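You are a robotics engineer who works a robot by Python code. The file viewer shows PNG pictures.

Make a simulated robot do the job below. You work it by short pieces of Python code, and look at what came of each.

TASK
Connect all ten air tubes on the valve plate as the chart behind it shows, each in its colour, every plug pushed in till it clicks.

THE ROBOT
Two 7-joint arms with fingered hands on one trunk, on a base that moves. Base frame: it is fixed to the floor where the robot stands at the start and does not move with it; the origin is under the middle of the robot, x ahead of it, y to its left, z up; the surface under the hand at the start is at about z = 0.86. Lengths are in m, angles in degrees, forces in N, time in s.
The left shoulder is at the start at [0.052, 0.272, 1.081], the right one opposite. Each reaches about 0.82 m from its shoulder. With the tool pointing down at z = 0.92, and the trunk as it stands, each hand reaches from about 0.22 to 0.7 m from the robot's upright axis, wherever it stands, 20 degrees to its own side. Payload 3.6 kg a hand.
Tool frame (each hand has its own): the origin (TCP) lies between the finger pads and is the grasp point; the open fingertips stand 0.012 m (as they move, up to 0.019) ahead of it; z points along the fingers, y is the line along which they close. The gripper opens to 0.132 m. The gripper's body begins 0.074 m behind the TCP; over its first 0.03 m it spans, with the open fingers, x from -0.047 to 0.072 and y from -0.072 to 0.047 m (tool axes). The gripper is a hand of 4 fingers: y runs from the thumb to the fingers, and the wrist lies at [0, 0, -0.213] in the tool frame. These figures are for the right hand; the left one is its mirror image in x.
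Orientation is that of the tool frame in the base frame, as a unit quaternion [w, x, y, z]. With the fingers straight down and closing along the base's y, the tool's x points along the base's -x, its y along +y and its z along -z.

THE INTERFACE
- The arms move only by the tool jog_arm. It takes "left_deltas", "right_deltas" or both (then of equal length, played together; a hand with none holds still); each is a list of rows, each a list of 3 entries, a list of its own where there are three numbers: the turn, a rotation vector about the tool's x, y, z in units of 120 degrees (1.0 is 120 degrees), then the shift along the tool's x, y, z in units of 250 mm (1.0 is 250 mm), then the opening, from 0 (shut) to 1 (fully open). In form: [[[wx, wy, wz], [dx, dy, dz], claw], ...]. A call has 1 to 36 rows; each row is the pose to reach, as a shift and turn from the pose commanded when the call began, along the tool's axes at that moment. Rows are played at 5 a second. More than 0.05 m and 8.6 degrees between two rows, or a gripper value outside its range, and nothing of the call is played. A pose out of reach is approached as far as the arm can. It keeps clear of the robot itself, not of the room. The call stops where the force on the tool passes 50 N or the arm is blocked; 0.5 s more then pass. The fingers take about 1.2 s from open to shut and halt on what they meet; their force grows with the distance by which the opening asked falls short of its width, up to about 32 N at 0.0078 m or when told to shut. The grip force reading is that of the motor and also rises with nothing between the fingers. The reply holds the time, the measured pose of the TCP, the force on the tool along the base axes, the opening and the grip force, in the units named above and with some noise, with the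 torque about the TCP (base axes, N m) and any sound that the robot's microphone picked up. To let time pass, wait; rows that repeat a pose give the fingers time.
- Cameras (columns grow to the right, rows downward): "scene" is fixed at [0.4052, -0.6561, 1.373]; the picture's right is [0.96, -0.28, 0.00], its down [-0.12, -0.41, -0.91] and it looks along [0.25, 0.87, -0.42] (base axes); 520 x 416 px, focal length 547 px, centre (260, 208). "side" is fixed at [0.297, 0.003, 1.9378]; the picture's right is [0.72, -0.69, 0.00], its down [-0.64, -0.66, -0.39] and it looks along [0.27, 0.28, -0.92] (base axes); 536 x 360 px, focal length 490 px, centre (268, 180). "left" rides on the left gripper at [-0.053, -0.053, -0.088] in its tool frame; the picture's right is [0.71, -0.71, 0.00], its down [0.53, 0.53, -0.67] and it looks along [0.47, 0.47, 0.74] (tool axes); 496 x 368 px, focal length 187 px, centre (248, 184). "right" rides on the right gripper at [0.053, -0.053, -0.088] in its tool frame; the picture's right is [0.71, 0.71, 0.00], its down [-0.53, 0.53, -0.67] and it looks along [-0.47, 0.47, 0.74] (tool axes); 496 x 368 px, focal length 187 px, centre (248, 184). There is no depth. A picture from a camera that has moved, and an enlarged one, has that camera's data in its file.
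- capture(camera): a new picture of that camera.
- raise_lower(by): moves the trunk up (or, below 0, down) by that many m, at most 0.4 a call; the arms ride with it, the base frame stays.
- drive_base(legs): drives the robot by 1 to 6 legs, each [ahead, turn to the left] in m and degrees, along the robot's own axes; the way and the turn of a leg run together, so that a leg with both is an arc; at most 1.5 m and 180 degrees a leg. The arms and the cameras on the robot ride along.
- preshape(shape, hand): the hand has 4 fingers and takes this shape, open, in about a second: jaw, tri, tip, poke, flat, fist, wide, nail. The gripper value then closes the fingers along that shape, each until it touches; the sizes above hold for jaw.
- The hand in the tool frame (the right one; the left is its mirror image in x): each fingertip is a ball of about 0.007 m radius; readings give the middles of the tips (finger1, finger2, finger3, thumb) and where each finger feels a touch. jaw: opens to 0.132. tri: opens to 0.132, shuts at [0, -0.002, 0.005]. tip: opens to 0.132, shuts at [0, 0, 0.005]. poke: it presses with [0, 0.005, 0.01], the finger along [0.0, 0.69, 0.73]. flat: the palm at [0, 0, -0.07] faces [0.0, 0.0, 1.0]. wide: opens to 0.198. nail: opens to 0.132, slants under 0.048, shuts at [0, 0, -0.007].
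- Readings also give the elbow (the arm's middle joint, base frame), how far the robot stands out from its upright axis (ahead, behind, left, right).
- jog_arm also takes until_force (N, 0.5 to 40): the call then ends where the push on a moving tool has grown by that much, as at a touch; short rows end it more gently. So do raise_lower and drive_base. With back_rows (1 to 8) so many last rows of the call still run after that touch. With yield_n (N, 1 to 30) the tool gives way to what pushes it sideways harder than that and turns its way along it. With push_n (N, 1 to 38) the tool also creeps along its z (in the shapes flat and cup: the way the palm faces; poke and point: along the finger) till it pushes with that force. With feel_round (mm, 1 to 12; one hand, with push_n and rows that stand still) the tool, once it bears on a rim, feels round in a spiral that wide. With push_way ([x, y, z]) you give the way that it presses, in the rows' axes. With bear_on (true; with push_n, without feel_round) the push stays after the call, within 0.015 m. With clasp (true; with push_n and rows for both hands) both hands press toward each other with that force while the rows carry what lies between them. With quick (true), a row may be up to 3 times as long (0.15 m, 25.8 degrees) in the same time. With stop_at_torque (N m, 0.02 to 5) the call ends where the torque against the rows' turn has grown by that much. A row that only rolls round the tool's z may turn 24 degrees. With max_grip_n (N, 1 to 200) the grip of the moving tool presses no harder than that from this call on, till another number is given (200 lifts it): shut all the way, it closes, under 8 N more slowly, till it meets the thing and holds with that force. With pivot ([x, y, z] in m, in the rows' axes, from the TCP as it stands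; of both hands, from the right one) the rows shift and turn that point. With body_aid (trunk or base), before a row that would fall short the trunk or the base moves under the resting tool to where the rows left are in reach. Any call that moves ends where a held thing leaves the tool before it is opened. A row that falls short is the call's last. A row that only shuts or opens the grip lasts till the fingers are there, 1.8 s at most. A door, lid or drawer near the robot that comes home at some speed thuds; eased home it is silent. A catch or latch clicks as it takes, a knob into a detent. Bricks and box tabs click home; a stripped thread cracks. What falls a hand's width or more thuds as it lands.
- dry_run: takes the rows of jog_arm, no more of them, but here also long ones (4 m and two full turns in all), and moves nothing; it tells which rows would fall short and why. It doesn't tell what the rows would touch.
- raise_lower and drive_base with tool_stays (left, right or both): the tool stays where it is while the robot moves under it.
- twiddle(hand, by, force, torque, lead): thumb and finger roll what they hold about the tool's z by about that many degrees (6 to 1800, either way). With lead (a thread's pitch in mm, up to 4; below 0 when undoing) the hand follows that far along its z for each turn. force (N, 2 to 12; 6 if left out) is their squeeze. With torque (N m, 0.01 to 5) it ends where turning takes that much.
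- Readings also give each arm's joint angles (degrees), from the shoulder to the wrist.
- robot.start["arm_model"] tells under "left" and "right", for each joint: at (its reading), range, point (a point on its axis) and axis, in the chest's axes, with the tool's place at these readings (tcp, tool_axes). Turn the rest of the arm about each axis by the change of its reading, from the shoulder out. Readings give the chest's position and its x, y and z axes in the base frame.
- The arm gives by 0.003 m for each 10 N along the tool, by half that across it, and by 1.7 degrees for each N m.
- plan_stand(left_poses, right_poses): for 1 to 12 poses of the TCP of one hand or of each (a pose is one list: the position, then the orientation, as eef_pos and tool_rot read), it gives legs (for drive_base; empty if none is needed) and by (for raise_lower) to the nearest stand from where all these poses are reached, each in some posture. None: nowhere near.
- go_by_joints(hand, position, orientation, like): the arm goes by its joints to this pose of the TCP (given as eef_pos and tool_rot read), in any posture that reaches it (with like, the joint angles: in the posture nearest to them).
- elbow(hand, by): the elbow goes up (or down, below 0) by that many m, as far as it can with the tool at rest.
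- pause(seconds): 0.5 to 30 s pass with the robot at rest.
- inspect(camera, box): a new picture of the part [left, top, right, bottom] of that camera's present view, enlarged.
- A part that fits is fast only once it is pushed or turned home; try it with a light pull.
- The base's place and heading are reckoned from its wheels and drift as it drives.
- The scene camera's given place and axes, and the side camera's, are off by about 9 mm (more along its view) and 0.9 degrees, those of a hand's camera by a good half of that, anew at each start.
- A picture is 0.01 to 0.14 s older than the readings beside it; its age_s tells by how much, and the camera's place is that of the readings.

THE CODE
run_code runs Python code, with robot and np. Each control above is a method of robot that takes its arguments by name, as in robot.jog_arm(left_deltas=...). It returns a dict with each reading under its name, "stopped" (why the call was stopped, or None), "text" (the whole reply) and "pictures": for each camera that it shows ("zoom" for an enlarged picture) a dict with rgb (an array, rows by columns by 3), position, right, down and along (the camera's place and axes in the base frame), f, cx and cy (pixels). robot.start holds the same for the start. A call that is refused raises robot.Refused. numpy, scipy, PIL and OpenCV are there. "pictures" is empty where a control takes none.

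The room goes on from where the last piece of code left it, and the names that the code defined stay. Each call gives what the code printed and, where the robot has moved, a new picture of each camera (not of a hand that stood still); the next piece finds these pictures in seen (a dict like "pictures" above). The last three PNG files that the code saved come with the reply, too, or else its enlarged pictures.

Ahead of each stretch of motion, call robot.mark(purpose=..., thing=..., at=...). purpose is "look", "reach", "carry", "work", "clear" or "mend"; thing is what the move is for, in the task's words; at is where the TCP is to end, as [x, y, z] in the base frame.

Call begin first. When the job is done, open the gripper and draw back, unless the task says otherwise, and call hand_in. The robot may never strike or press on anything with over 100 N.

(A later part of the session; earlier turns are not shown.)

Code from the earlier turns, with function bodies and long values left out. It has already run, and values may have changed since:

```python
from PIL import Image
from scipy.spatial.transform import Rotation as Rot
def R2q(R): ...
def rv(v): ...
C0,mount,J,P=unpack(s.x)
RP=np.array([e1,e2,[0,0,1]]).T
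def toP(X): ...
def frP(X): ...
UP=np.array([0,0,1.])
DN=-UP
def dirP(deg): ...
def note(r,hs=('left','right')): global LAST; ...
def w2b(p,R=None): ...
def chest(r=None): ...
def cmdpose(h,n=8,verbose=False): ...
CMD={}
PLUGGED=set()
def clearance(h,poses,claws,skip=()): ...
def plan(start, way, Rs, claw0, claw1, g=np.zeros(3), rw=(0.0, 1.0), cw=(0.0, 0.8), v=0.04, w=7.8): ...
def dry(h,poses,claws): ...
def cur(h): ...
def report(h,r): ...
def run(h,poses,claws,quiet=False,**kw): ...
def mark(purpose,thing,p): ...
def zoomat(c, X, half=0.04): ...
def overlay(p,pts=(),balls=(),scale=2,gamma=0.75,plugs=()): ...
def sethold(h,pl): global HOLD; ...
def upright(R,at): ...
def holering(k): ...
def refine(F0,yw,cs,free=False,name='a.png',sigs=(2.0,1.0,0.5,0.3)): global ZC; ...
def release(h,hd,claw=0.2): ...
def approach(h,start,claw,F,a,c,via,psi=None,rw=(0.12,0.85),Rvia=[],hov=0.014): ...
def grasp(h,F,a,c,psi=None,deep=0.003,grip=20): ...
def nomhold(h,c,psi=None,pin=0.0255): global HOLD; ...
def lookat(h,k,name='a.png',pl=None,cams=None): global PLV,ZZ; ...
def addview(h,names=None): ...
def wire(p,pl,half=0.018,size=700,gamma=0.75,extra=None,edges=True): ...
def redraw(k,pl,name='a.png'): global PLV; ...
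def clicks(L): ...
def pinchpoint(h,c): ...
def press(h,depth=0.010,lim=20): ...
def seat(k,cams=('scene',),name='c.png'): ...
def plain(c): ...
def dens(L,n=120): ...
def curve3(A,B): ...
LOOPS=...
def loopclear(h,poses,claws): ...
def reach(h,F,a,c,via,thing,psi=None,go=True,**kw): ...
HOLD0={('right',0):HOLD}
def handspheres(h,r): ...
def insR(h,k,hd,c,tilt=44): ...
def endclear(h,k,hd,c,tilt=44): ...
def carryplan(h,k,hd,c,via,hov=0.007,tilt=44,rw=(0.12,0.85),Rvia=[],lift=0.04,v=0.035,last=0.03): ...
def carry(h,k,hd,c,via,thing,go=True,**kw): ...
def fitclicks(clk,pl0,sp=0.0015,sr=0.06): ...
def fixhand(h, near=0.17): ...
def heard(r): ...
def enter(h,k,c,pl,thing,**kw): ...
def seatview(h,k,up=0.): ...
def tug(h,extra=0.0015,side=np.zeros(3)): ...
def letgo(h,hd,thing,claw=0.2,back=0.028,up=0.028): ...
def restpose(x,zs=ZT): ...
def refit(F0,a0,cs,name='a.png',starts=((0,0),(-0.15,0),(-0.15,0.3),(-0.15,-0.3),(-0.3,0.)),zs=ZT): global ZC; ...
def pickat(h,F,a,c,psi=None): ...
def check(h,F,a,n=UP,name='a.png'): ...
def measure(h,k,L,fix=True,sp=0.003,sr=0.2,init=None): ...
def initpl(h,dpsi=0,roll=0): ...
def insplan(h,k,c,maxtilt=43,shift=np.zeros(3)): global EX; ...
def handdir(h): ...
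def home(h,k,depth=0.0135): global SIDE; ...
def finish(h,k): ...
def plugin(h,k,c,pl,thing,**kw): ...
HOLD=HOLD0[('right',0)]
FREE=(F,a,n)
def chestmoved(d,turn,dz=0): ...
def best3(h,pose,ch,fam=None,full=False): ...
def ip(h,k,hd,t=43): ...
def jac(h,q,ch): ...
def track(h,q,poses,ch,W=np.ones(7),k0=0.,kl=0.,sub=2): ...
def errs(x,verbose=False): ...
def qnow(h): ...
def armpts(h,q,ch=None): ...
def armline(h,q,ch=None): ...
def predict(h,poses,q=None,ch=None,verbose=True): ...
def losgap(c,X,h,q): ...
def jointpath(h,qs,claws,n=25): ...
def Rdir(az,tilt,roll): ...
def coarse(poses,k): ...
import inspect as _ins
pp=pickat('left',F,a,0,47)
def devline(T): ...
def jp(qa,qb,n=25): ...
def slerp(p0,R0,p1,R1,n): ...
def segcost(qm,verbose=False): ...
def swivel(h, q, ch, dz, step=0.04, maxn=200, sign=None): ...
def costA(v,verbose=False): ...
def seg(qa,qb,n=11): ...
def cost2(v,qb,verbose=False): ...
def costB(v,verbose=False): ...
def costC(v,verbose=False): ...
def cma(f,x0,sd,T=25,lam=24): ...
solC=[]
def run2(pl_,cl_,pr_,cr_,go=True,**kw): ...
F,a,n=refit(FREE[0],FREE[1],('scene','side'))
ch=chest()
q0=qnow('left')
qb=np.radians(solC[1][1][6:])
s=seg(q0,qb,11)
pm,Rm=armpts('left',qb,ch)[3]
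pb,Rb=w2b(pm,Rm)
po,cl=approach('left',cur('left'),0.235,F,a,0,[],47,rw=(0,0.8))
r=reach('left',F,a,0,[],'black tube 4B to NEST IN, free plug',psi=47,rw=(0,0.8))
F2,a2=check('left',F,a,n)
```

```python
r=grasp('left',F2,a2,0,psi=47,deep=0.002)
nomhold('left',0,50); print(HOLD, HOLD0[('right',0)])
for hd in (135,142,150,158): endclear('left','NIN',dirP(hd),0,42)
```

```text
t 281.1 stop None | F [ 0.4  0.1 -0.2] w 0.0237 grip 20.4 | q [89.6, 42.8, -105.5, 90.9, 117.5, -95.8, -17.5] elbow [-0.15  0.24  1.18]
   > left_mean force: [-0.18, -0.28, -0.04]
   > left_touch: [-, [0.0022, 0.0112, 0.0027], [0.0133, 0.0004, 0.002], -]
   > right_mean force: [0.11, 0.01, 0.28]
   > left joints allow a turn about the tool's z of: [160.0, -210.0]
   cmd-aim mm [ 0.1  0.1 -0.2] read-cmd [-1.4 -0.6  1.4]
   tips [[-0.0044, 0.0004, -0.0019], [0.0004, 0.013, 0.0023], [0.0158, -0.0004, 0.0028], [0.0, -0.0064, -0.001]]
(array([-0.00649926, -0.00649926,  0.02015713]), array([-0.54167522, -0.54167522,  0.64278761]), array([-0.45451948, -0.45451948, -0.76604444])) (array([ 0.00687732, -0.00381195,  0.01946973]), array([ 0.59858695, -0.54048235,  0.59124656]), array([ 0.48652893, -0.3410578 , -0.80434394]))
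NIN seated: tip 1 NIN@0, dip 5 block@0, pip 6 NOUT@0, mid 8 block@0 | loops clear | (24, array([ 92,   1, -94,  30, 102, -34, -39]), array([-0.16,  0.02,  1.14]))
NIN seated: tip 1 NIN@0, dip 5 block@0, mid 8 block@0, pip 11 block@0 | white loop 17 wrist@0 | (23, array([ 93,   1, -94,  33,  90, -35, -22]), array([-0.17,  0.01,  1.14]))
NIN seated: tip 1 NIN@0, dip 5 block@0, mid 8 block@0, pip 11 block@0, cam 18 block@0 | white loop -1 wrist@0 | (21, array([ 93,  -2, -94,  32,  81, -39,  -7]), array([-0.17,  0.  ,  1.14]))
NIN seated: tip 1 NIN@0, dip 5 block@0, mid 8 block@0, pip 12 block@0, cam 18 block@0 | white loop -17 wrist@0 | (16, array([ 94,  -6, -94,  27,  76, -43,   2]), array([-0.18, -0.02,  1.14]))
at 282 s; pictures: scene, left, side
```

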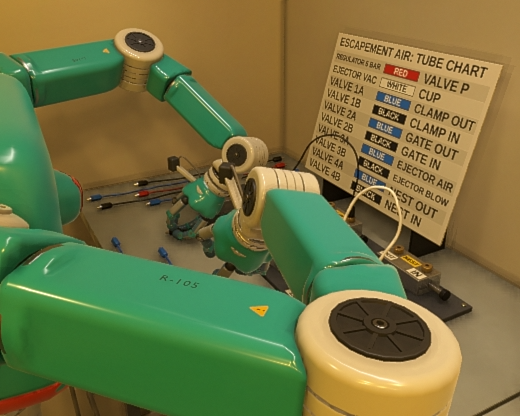

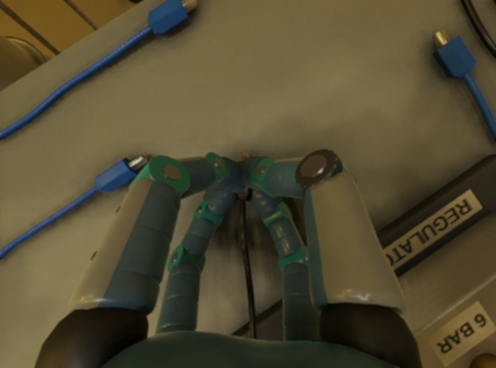

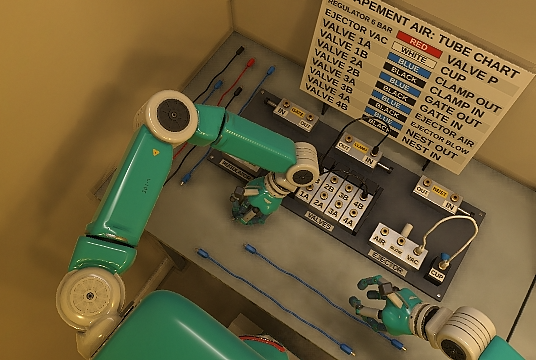

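```python
print(toP(LOOPS['white'])[::3].round(3).tolist()); print(toP(LOOPS['1B'])[::3].round(3).tolist())
for hd,via,rw in [(138,[(-0.11,0.02,0.96),(-0.03,-0.15,0.965),(0.07,-0.22,0.97)],(0.1,0.8)),(138,[(-0.09,0.0,0.96),(-0.01,-0.16,0.97),(0.08,-0.22,0.97)],(0.1,0.95)),(138,[(-0.09,0.0,0.96),(-0.01,-0.16,0.97),(0.08,-0.22,0.97)],(0.1,0.6))]:
    po,cl=carryplan('left','NIN',dirP(hd),0,[frP(v) for v in via],tilt=42,rw=rw)
    print(len(po),clearance('left',po[2:],cl[2:]),'|',loopclear('left',po,cl),'|',dry('left',po,cl)); Q=predict('left',po)
```

```text
[[0.003, -0.268, 0.951], [-0.004, -0.263, 0.989], [0.002, -0.259, 1.022], [0.018, -0.257, 1.05], [0.04, -0.274, 1.065], [0.055, -0.298, 1.059], [0.047, -0.328, 1.043], [0.034, -0.336, 1.018], [0.017, -0.334, 0.992], [0.008, -0.33, 0.96]]
[[0.049, 0.003, 0.924], [0.054, 0.0, 0.962], [0.069, -0.002, 0.994], [0.088, -0.007, 1.021], [0.108, -0.017, 1.045], [0.115, -0.058, 1.069], [0.134, -0.066, 1.056], [0.156, -0.063, 1.022], [0.172, -0.056, 0.984], [0.179, -0.055, 0.948]]
23 tip 18 NIN@20 | loops clear | every row is in reach
   model: end q [91, 1, -82, 31, 85, -40, -32] elbow [-0.16  0.02  1.14] maxY 0.235 minZ 1.138 margin 14 minq2 1 err 0.3 other arm 0.17 forearm-loop 0.046 white
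22 tip 18 NIN@19 | loops clear | every row is in reach
   model: end q [91, 1, -83, 31, 86, -39, -32] elbow [-0.16  0.01  1.14] maxY 0.235 minZ 1.139 margin 14 minq2 1 err 0.2 other arm 0.18 forearm-loop 0.046 white
24 tip 18 NIN@21 | loops clear | every row is in reach
   model: end q [91, 1, -82, 31, 85, -40, -32] elbow [-0.16  0.02  1.14] maxY 0.245 minZ 1.138 margin 15 minq2 1 err 0.3 other arm 0.17 forearm-loop 0.046 white
at 285 s; pictures: scene, side
```

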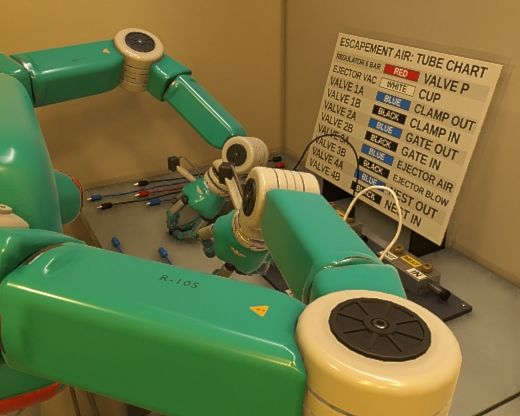

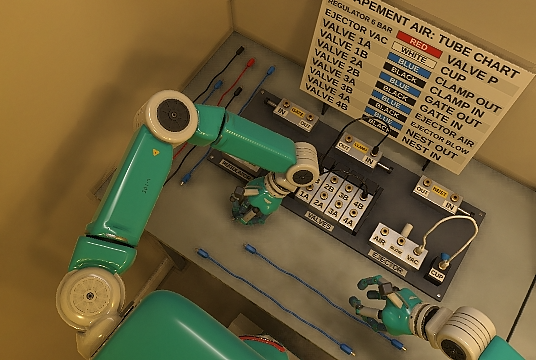

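```python
r=carry('left','NIN',dirP(138),0,[frP(v) for v in [(-0.10,0.01,0.96),(-0.015,-0.165,0.97),(0.08,-0.22,0.97)]],'black tube 4B to NEST IN',tilt=42,rw=(0.1,0.65))
```

```text
24 tip 18 NIN@21 | loops clear | every row is in reach
t 292.0 stop None | F [-0.5 -0.5  0.7] w 0.0203 grip 20.4 | q [92.7, 2.5, -85.5, 33.4, 88.7, -38.9, -30.5] elbow [-0.16  0.02  1.14]
   > left_touch: [-, [0.0027, 0.0099, 0.0029], [0.0136, 0.0007, 0.0032], -]
   > left joints allow a turn about the tool's z of: [140.0, -200.0]
   cmd-aim mm [ 0.3  0.1 -0.1] read-cmd [-0.3  1.4  0.8]
   tips [[-0.0028, -0.0003, -0.0022], [0.0002, 0.0109, 0.0021], [0.016, 0.0005, 0.0036], [0.0001, -0.0072, 0.0002]]
at 292 s; pictures: scene, left, side, a.png
```

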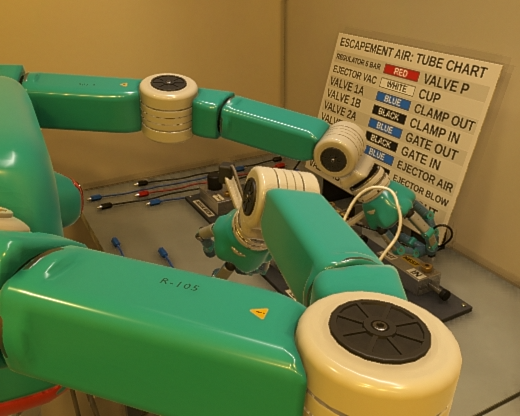

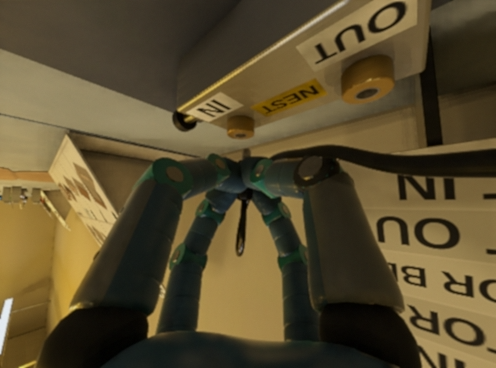

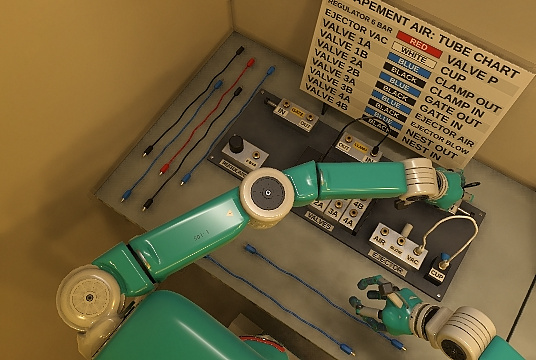

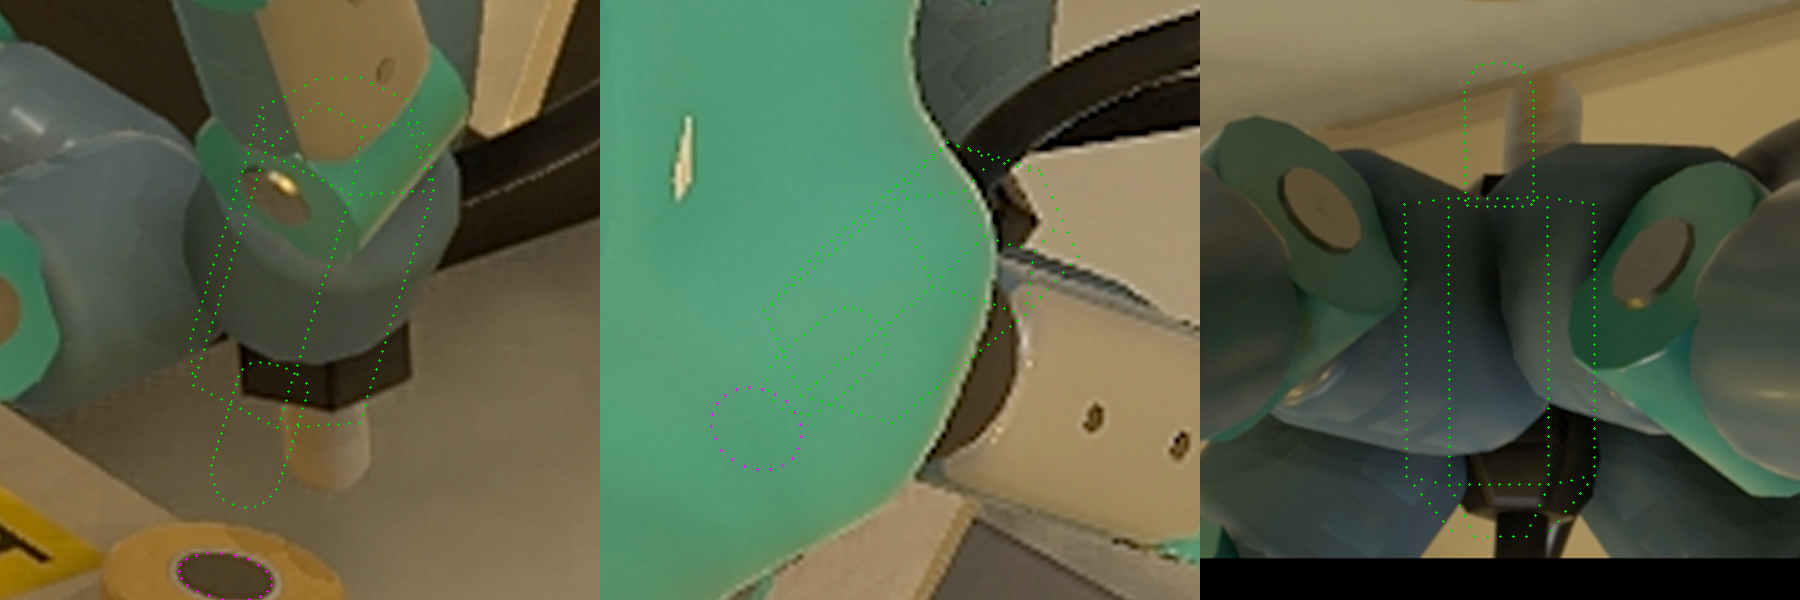

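```python
pl2=measure('left','NIN',[('tip',(326,478)),('front',(241,390)),('front',(333,412)),('front',(412,378)),('pinsil',(284,440)),('pinsil',(369,440)),('sil',(240,350)),('sil',(410,335)),('tip',(1544,82)),('pinsil',(1506,145)),('pinsil',(1582,130)),('rear',(1494,510)),('rear',(1560,517)),('sil',(1598,455))],init=initpl('left',-8,0))
```

```text
ports ['NOUT', 'NIN'] shift [-0.3  0.6  0.7] [-0.4 -0.3  0.2] res px 0.2
res [ 0.  -0.6  0.   0.3 -0.3  0.5  0.1  1.   0.5  0.6 -0.2 -0.2  0.1  0.8
  0.2  0.5 -0.6 -0.1  0.3  0.3 -1.1] tip sd mm [0.2 0.2 0.2]
tip - port mm [ 7.6 -1.4  6.9] axis [ 0.149 -0.032 -0.988]
at 292 s; pictures: a.png
```

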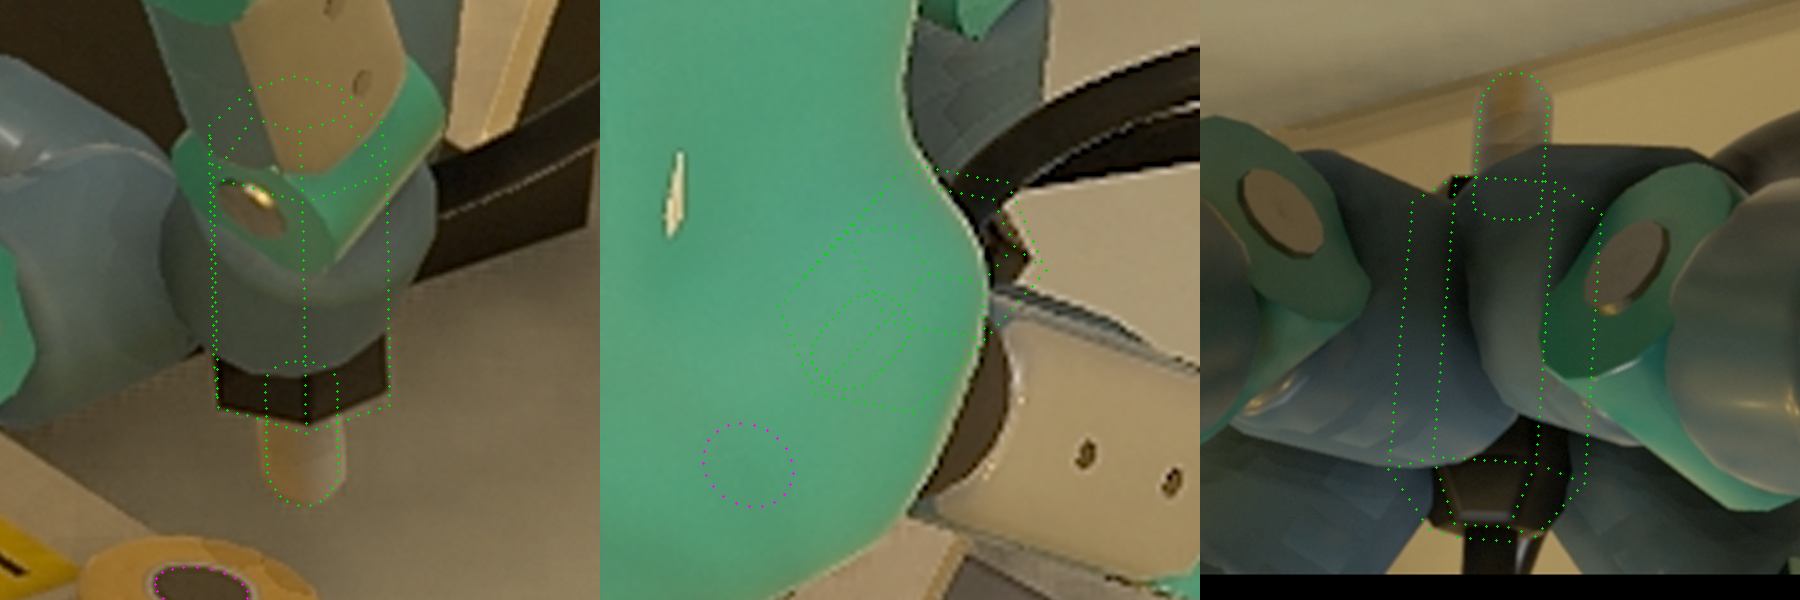

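```python
print(_ins_src if False else '', end='')
import inspect as INSP
print(type(_ins))
```

```text
<class 'module'>
at 292 s; pictures: none, as the robot has not moved
```

```python
import linecache
def _ins(h,k,c,maxtilt=43,shift=np.zeros(3)):
    p,R=cur(h); gp_,_=pinchpoint(h,c); Lp=np.linalg.norm(HOLD[0]-gp_); R1=upright(R,HOLD[1])
    tilt=np.degrees(np.arccos(R1[:,2]@DN)); ex=max(0,tilt-maxtilt)
    ax=np.cross(R1[:,2],DN); R1=rv(ax/np.linalg.norm(ax)*np.radians(ex))@R1; a1=R1@HOLD[1]; T=P[k]+shift
    po,_=plan(cur(h),[T-0.0035*a1,T-0.001*a1],R1,0,0,g=HOLD[0],rw=(0,0.7),v=0.005,w=4)
    for d,f in((0.0005,1),(0.002,0.95),(0.0032,0.7),(0.0042,0.4),(0.005,0.15),(0.0055,0)):
        aa=f*a1+(1-f)*DN; aa/=np.linalg.norm(aa); po.append((T+d*DN-Lp*aa-R1@gp_,R1))
    print('lever',Lp.round(4),'hand tilt',tilt.round(1),'left to the hole',round(ex,1))
    return po
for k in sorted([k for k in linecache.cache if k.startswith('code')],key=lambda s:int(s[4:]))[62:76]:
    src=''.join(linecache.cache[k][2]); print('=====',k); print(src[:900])
sethold('left',pl2); po=insplan('left','NIN',0); p_,R_=po[-1]; print(clearance('left',po,[0]*len(po)),dry('left',po+[(p_-0.0135*UP,R_)],[0]*(len(po)+1))); predict('left',po)
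```

```text
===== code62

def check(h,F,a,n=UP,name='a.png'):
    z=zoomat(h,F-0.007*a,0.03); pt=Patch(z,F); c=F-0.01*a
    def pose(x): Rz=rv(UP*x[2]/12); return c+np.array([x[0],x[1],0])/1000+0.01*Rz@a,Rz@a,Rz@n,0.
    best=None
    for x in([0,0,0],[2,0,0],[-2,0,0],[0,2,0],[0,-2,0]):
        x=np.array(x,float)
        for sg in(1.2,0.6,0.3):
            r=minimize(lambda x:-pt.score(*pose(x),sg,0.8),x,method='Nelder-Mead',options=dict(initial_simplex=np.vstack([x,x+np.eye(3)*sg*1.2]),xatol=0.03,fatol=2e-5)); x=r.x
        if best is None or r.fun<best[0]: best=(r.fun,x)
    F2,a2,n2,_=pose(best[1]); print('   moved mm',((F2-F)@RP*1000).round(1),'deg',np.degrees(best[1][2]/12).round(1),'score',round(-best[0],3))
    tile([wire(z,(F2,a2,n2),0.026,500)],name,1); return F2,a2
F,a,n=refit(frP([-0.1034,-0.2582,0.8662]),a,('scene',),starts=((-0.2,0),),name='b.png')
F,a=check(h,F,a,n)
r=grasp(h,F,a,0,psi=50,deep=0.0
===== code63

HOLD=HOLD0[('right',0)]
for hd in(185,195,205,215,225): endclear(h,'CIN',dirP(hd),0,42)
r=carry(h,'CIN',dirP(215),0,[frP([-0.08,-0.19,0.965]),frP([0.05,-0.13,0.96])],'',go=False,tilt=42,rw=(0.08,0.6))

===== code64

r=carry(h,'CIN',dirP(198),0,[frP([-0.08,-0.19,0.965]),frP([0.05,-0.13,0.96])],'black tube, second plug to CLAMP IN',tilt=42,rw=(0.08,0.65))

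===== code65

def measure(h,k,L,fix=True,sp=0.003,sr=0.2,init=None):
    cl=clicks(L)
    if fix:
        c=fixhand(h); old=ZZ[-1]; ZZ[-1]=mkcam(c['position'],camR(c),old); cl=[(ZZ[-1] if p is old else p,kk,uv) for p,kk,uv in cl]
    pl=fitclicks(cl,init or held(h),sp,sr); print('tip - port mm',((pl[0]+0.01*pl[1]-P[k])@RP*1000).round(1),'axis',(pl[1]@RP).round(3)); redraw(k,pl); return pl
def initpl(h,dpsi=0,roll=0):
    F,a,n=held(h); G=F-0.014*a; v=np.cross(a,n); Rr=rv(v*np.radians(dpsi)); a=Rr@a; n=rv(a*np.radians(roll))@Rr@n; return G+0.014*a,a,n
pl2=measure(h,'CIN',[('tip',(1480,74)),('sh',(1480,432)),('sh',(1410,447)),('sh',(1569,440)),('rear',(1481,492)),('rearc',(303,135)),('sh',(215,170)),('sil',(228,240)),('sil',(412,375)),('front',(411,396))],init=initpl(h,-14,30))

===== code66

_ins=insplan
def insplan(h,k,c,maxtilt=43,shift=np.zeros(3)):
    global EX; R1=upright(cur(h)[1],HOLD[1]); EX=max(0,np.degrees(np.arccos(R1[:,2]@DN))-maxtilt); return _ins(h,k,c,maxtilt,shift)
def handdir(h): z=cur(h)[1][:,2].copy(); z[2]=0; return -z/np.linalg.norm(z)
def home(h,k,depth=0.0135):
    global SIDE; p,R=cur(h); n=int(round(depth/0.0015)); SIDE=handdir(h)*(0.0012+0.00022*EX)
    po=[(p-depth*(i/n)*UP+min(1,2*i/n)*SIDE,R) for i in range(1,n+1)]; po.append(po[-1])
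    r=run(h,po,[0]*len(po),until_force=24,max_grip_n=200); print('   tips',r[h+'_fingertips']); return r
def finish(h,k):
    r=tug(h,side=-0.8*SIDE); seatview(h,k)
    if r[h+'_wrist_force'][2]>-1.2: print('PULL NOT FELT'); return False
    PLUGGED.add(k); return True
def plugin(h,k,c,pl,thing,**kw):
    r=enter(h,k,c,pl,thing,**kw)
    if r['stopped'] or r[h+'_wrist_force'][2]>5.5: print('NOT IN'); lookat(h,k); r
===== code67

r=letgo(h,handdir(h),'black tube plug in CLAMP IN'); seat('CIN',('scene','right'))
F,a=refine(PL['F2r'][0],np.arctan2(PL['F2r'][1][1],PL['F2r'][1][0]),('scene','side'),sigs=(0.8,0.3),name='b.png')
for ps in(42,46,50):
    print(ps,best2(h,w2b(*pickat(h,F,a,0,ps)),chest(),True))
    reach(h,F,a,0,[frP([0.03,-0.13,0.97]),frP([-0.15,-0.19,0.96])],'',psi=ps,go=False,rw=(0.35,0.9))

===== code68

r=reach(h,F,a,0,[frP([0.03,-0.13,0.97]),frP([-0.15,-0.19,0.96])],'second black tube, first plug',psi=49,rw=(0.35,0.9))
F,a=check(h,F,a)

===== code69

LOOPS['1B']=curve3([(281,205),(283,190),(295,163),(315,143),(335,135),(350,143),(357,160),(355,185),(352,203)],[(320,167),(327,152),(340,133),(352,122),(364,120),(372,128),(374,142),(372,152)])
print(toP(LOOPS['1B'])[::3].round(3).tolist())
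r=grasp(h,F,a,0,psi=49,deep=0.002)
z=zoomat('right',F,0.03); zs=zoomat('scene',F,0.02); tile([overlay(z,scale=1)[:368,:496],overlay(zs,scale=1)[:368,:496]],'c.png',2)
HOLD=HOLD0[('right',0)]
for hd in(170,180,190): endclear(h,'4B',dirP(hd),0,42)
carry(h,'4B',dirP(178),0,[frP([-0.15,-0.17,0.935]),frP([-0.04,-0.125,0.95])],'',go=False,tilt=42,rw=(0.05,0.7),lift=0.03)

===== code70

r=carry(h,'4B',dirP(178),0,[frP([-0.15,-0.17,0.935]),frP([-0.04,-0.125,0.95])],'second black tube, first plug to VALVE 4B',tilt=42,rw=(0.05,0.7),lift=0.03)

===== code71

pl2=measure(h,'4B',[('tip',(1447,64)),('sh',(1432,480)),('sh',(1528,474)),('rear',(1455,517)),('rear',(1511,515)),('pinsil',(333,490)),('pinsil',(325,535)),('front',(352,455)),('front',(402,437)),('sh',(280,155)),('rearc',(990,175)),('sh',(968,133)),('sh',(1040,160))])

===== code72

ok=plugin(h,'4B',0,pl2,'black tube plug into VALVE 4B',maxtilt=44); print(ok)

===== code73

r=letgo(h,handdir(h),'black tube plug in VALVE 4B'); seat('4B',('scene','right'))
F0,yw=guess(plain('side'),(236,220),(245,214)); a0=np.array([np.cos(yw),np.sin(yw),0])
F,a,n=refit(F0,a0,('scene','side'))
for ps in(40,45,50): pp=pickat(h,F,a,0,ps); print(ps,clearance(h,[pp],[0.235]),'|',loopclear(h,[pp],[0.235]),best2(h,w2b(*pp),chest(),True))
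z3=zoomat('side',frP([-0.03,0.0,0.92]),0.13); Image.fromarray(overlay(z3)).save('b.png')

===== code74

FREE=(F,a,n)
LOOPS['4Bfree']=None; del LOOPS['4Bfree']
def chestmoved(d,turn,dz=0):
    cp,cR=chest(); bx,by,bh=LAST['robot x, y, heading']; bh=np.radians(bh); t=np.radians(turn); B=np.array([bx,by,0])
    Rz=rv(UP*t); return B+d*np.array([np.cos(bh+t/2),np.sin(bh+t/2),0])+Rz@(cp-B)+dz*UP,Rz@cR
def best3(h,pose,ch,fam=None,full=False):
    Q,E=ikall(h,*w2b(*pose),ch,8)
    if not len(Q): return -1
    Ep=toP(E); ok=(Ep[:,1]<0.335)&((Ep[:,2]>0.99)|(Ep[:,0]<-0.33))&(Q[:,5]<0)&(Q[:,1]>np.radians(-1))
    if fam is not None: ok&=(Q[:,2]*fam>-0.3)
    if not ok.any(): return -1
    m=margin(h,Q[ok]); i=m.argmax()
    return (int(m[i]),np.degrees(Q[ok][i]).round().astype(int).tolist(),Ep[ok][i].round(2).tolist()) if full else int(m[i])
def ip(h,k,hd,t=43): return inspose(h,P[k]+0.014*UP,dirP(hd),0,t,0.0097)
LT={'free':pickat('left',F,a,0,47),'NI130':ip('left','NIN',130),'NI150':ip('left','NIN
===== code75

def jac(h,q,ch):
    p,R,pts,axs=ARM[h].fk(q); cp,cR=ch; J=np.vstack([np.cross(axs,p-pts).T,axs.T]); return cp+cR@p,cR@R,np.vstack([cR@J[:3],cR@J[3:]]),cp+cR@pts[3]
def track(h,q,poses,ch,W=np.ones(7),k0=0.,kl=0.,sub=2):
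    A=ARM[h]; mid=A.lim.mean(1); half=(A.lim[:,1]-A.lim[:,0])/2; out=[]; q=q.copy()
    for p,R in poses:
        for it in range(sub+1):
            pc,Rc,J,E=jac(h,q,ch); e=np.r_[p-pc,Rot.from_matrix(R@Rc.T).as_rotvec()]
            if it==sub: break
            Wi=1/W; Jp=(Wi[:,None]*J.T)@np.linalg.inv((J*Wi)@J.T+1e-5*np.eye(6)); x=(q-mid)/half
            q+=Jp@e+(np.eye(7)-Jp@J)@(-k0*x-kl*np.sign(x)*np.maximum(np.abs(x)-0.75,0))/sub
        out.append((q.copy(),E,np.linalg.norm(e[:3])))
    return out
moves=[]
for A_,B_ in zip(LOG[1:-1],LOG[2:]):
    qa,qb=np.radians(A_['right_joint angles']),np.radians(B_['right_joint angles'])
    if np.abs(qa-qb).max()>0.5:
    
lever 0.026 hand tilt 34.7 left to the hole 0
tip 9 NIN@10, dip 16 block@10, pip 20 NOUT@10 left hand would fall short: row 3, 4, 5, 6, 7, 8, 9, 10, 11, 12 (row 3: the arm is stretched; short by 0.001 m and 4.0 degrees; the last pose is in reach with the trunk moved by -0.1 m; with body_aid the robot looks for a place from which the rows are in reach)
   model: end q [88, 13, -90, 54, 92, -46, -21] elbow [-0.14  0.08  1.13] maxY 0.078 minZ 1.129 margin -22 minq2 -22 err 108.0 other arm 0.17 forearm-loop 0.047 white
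at 292 s; pictures: scene, side
```

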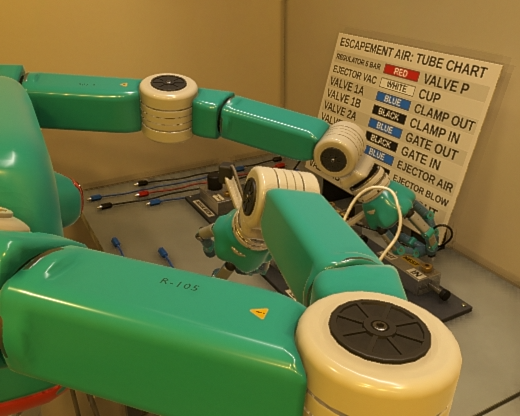

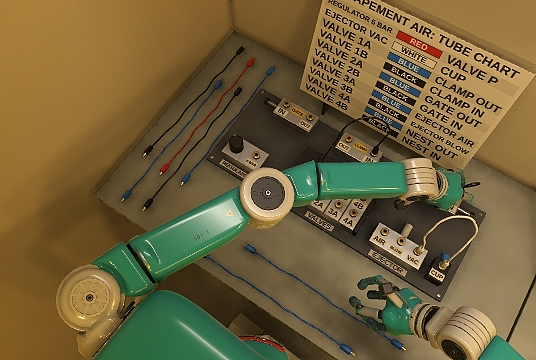

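```python
def insplan(h,k,c,maxtilt=43,mintilt=0,shift=np.zeros(3),yaw=0):
    global EX
    p,R=cur(h); gp_,_=pinchpoint(h,c); Lp=np.linalg.norm(HOLD[0]-gp_); R1=rv(UP*np.radians(yaw))@upright(R,HOLD[1])
    tilt=np.degrees(np.arccos(R1[:,2]@DN)); EX=tilt-np.clip(tilt,mintilt,maxtilt)
    ax=np.cross(R1[:,2],DN); R1=rv(ax/np.linalg.norm(ax)*np.radians(EX))@R1; a1=R1@HOLD[1]; T=P[k]+shift
    po,_=plan(cur(h),[T-0.0035*a1,T-0.001*a1],R1,0,0,g=HOLD[0],rw=(0,0.7),v=0.005,w=4)
    for d,f in((0.0005,1),(0.002,0.95),(0.0032,0.7),(0.0042,0.4),(0.005,0.15),(0.0055,0)):
        aa=f*a1+(1-f)*DN; aa/=np.linalg.norm(aa); po.append((T+d*DN-Lp*aa-R1@gp_,R1))
    print('lever',Lp.round(4),'hand tilt',tilt.round(1),'left to the hole',round(EX,1))
    return po
for mt in (38,39,40,41,42):
  for yw in (0,):
    po=insplan('left','NIN',0,mintilt=mt,yaw=yw); p_,R_=po[-1]; print(mt,yw,clearance('left',po+[(p_-0.005*UP,R_)],[0]*(len(po)+1)),dry('left',po+[(p_-0.0135*UP,R_)],[0]*(len(po)+1))[:150]); predict('left',po+[(p_-0.0135*UP,R_)])
```

```text
lever 0.026 hand tilt 34.7 left to the hole -3.3
38 0 tip 3 NIN@11, dip 10 block@11, mid 13 block@11, pip 13 NOUT@11 left hand would fall short: row 8, 9, 10, 11, 12 (row 8: the arm would meet the robot's body; short by 0.004 m and 0.0 degrees; the last pose is in re
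   model: end q [90, -8, -73, 12, 94, -45, -50] elbow [-0.18 -0.02  1.12] maxY 0.014 minZ 1.121 margin 10 minq2 -8 err 5.7 other arm 0.20 forearm-loop 0.047 white
lever 0.026 hand tilt 34.7 left to the hole -4.3
39 0 tip 3 NIN@11, dip 9 block@11, mid 12 block@11, pip 12 NOUT@11 left hand would fall short: row 12 (row 12: the arm would meet the robot's body; short by 0.01 m and 0.0 degrees; the last pose is in reach with the t
   model: end q [90, -7, -72, 13, 93, -44, -49] elbow [-0.18 -0.02  1.12] maxY 0.015 minZ 1.121 margin 11 minq2 -7 err 0.4 other arm 0.20 forearm-loop 0.048 white
lever 0.026 hand tilt 34.7 left to the hole -5.3
40 0 tip 3 NIN@11, dip 9 block@11, mid 12 block@11, pip 12 NOUT@11 every row is in reach
   model: end q [89, -3, -75, 21, 91, -42, -44] elbow [-0.17 -0.    1.12] maxY 0.016 minZ 1.119 margin 19 minq2 -3 err 0.1 other arm 0.21 forearm-loop 0.048 white
lever 0.026 hand tilt 34.7 left to the hole -6.3
41 0 tip 3 NIN@11, dip 8 block@11, mid 11 block@11, pip 11 NOUT@11 every row is in reach
   model: end q [88, -1, -76, 25, 90, -40, -41] elbow [-0.17  0.01  1.12] maxY 0.024 minZ 1.118 margin 22 minq2 -1 err 0.0 other arm 0.21 forearm-loop 0.048 white
lever 0.026 hand tilt 34.7 left to the hole -7.3
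42 0 tip 2 NIN@11, dip 8 block@11, mid 10 block@11, pip 10 NOUT@11 every row is in reach
   model: end q [88, 0, -78, 28, 89, -39, -38] elbow [-0.16  0.01  1.12] maxY 0.031 minZ 1.117 margin 23 minq2 0 err 0.0 other arm 0.21 forearm-loop 0.048 white
at 292 s; pictures: scene, side
```

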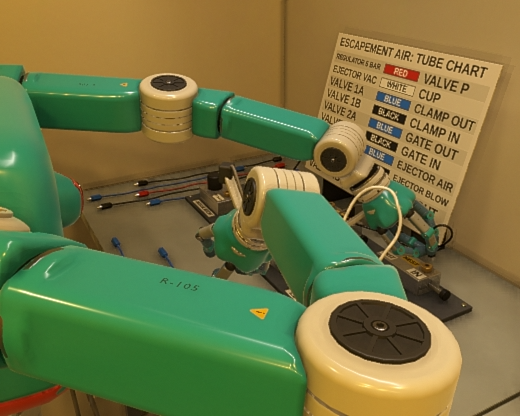

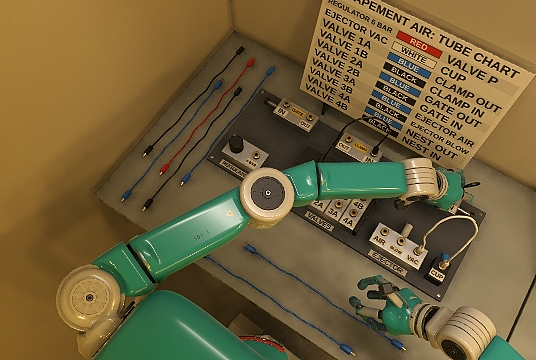

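```python
ok=plugin('left','NIN',0,pl2,'black tube plug into NEST IN',mintilt=41); print(ok)
```

```text
lever 0.026 hand tilt 34.7 left to the hole -6.3
11 tip 7 NIN@10, dip 13 block@10, pip 15 NOUT@10, mid 16 block@10
t 293.8 stop stopped in row 7 (left hand): the held thing left the tool; the commanded pose is now the measured one | F [-0.2 -0.2  0.1] w 0.0196 grip 20.2 | q [90.8, 3.3, -81.8, 33.1, 92.3, -40.2, -34.5] elbow [-0.16  0.03  1.14]
   > left_touch: [-, [0.0028, 0.009, 0.0043], [0.0132, 0.0006, 0.0033], -]
   > left joints allow a turn about the tool's z of: [130.0, -200.0]
   > stopped in row 7 (left hand): the held thing left the tool; the commanded pose is now the measured one
   cmd-aim mm [-1.5  2.7  6.6] read-cmd [-0.1  0.7  0.2]
NOT IN
False
at 295 s; pictures: scene, left, side, a.png
```

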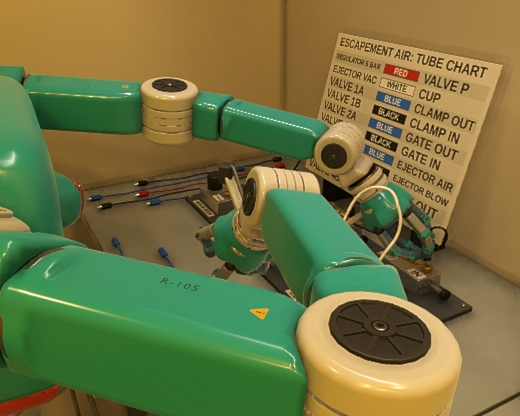

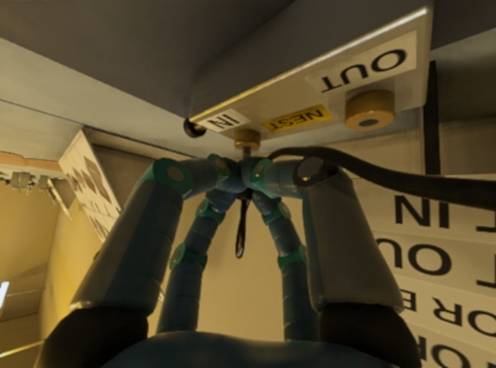

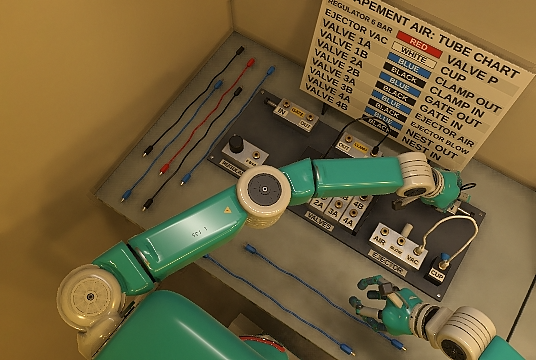

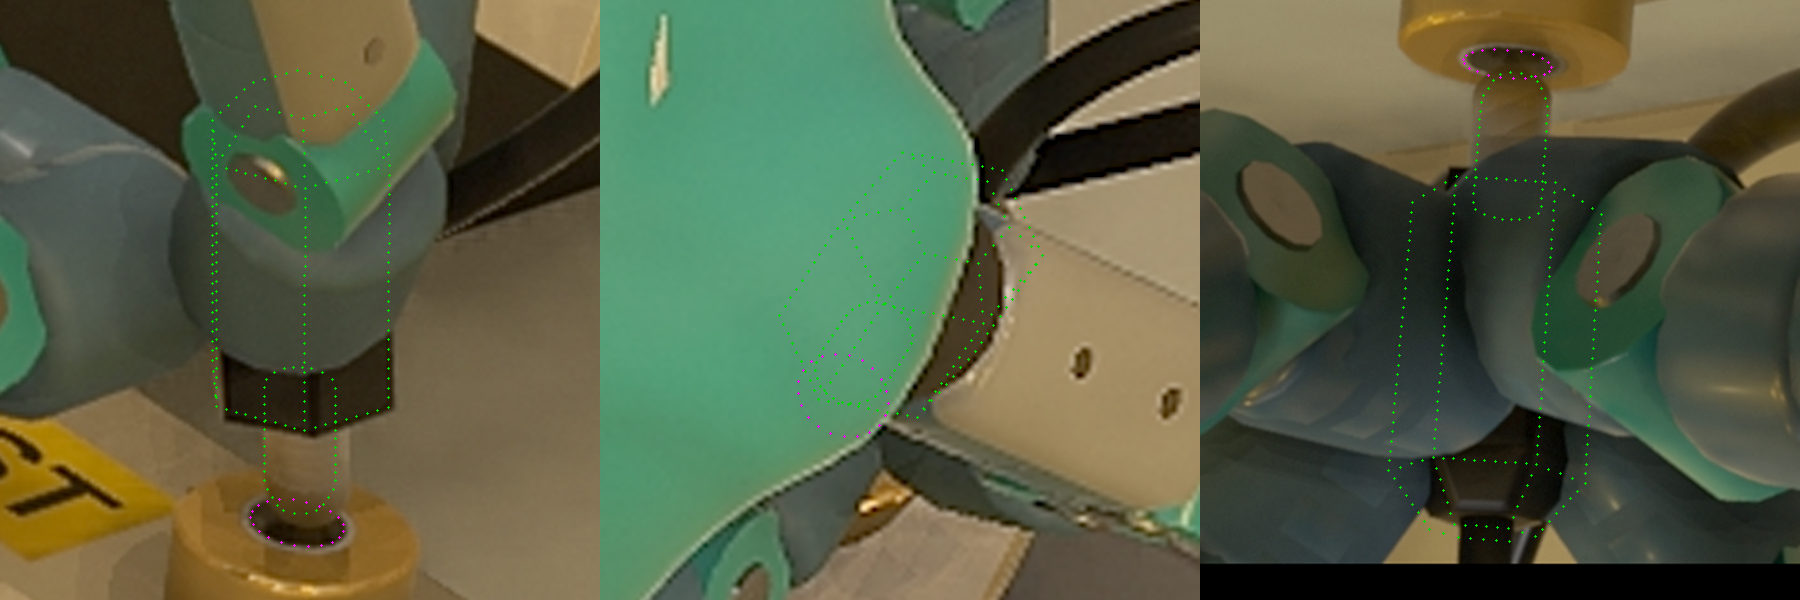

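```python
def plugin2(h,k,thing,**kw):
    # go on from just over the hole
    po=insplan(h,k,0,**kw)[-6:]; print([(((p-cur(h)[0])@RP)*1000).round(1).tolist() for p,R in po],np.degrees(np.linalg.norm(Rot.from_matrix(po[0][1]@cur(h)[1].T).as_rotvec())).round(1))
    mark('work',thing,po[-1][0]-0.005*UP); r=run(h,po,[0]*len(po),until_force=7)
    if r['stopped'] or r[h+'_wrist_force'][2]>5.5: print('NOT IN'); lookat(h,k); return False
    if not heard(r): r=home(h,k)
    if not heard(r): print('NO SNAP'); seatview(h,k); return False
    return finish(h,k)
ok=plugin2('left','NIN','black tube plug into NEST IN',mintilt=41); print(ok)
```

```text
lever 0.026 hand tilt 34.7 left to the hole -6.3
[[-0.5, -0.5, -1.8], [-0.4, -0.6, -3.2], [0.1, -1.2, -4.4], [0.7, -1.8, -5.3], [1.2, -2.4, -6.1], [1.5, -2.7, -6.6]] 0.2
t 297.1 stop None | F [-2.3  1.   3.2] w 0.0196 grip 20.2 | q [90.4, 1.7, -80.9, 30.2, 92.9, -40.2, -36.7] elbow [-0.16  0.02  1.13]
   > left_touch: [-, [0.0024, 0.0085, 0.0031], [0.0133, 0.0006, 0.003], -]
   > left joints allow a turn about the tool's z of: [130.0, -210.0]
   cmd-aim mm [ 0.1 -0.  -0.1] read-cmd [-1.2  0.5  3.9]
t 300.2 stop None | F [-4.6  3.4 16.3] w 0.0194 grip 31.8 | q [89.5, -0.3, -79.8, 26.6, 93.4, -39.7, -39.5] elbow [-0.17  0.01  1.13]
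   > left_touch: [-, [0.0032, 0.0077, 0.0049], [0.0136, 0.0003, 0.0029], -]
   > left joints allow a turn about the tool's z of: [130.0, -210.0]
   > heard: snap
   cmd-aim mm [-0.  -0.1  0.1] read-cmd [-1.1 -0.5  9.1]
   tips [[-0.0028, -0.0003, -0.0022], [-0.0007, 0.0098, 0.0014], [0.016, 0.0005, 0.0036], [-0.0006, -0.0055, 0.0003]]
t 301.8 stop None | F [-1.7  0.2 -1. ] w 0.0191 grip 32.1 | q [89.8, 0.3, -79.7, 27.7, 93.0, -40.7, -38.6] elbow [-0.17  0.01  1.13]
   > left_touch: [-, [0.0026, 0.0083, 0.0055], [0.0135, 0.0006, 0.0032], -]
   > left joints allow a turn about the tool's z of: [130.0, -210.0]
   cmd-aim mm [-0.2  0.  -0. ] read-cmd [-0.8  0.8 -0.3]
PULL NOT FELT
False
at 302 s; pictures: scene, left, side, a.png
```

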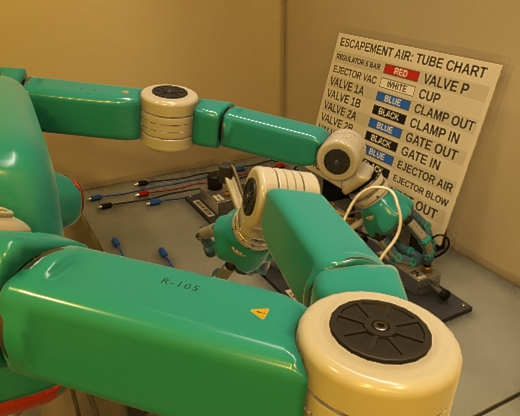

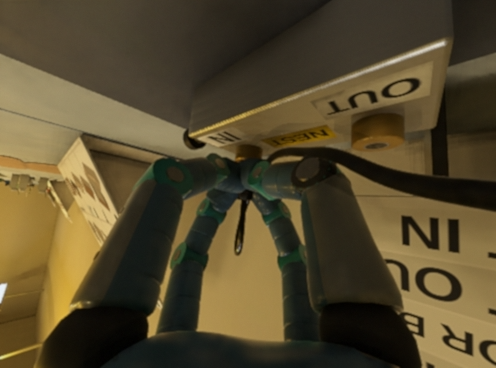

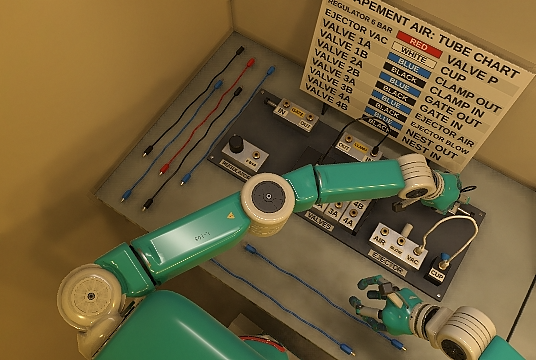

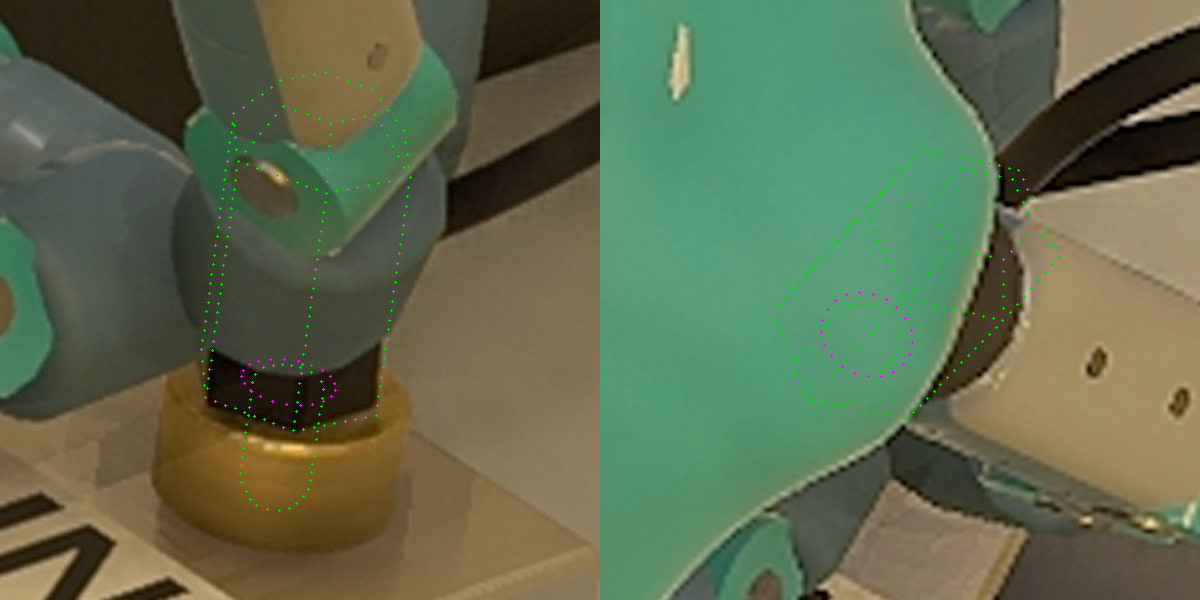

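```python
PLUGGED.add('NIN')
z1=zoomat('side',frP([0.10,-0.2,0.96]),0.13); z2=zoomat('scene',frP([0.12,-0.22,0.98]),0.10)
Image.fromarray(overlay(z1,scale=2,gamma=0.6)).save('a.png'); Image.fromarray(overlay(z2,scale=2,gamma=0.6)).save('b.png')
```

```text
at 302 s; pictures: a.png, b.png
```

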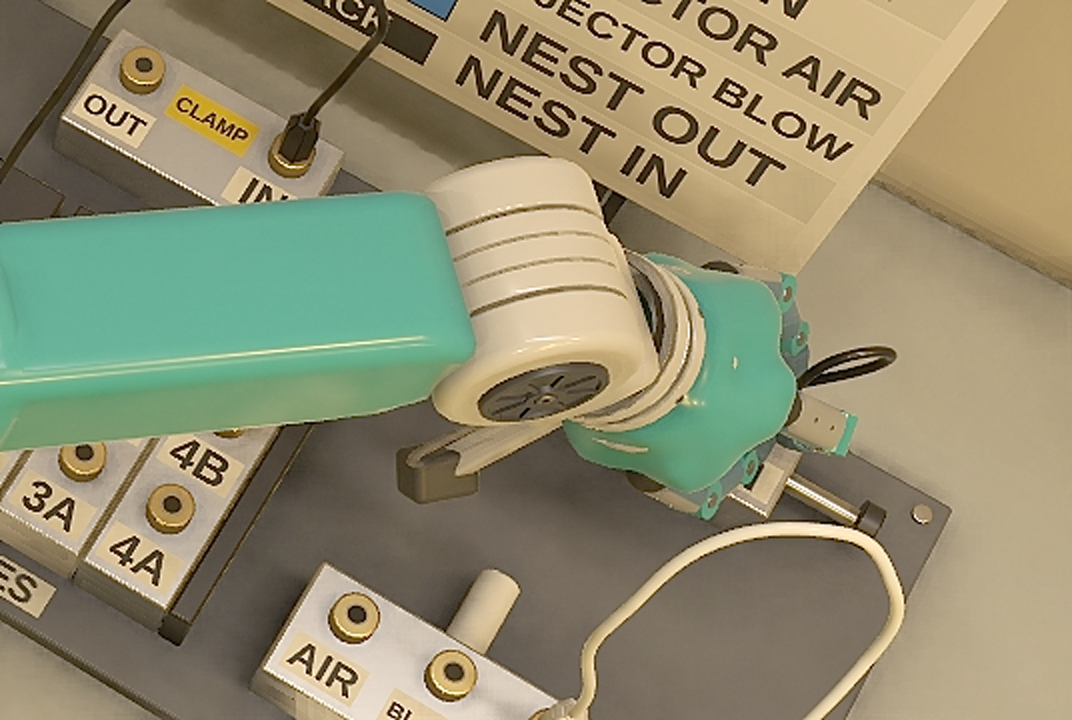

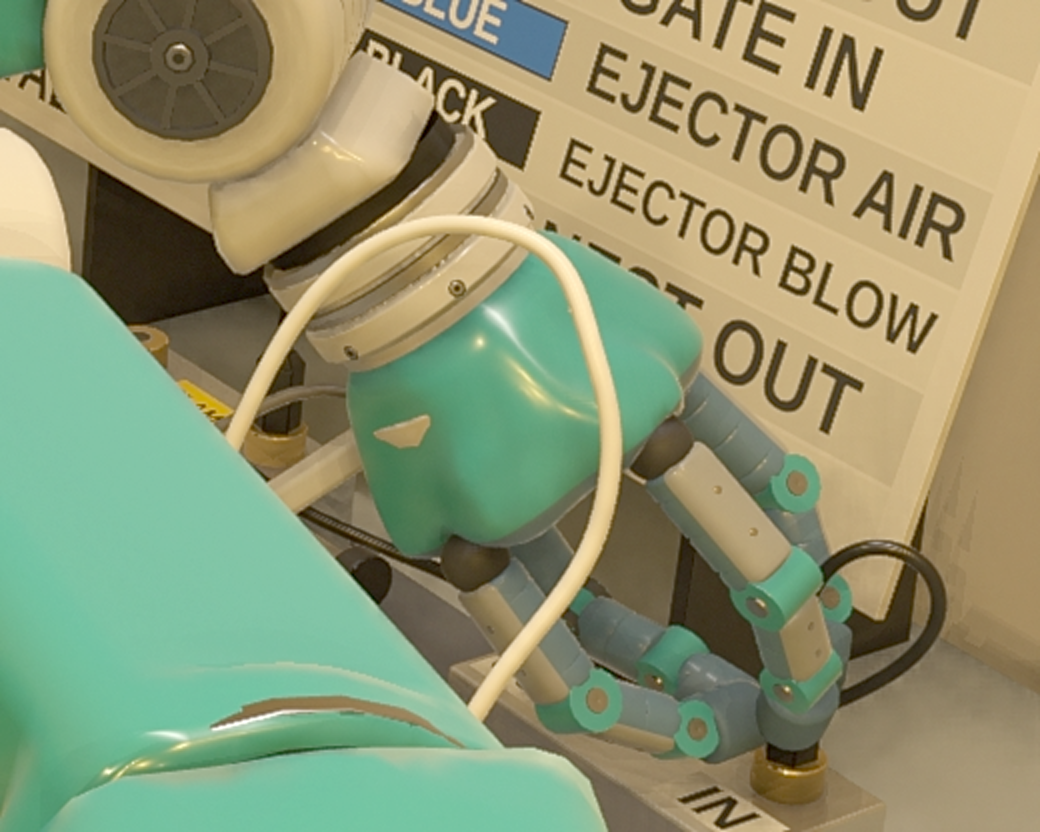

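```python
h='left'; p,R=cur(h); hd=handdir(h)
po=[(p,R),(p+0.002*UP,R),(p+0.007*UP+0.002*hd,R),(p+0.018*UP+0.008*hd,R),(p+0.035*UP+0.02*hd,R),(p+0.055*UP+0.033*hd,R),(p+0.072*UP+0.043*hd,R),(p+0.08*UP+0.048*hd,R)]; cl=[0.12,0.17]+[0.2]*6
print(clearance(h,po,cl,skip=('NIN',)),loopclear(h,po,cl),dry(h,po,cl))
mark('clear','black tube plug in NEST IN',po[-1][0]); r=run(h,po,cl); seat('NIN',('scene',))
z2=zoomat('scene',frP([0.12,-0.22,0.98]),0.10); Image.fromarray(overlay(z2,scale=2,gamma=0.6)).save('b.png')
```

```text
tip 1 NIN@0, dip 7 block@1, mid 11 block@0, pip 12 NOUT@0 loops clear every row is in reach
t 304.4 stop None | F [-0.  -0.2 -0.3] w 0.0268 grip 0.1 | q [96.9, 20.2, -84.3, 61.7, 86.6, -43.7, -15.8] elbow [-0.14  0.1   1.2 ]
   > left joints allow a turn about the tool's z of: [150.0, -190.0]
   cmd-aim mm [-0.1  0.3  0.3] read-cmd [ 2.1 -0.5 -1. ]
at 304 s; pictures: scene, left, side, c.png, b.png
```

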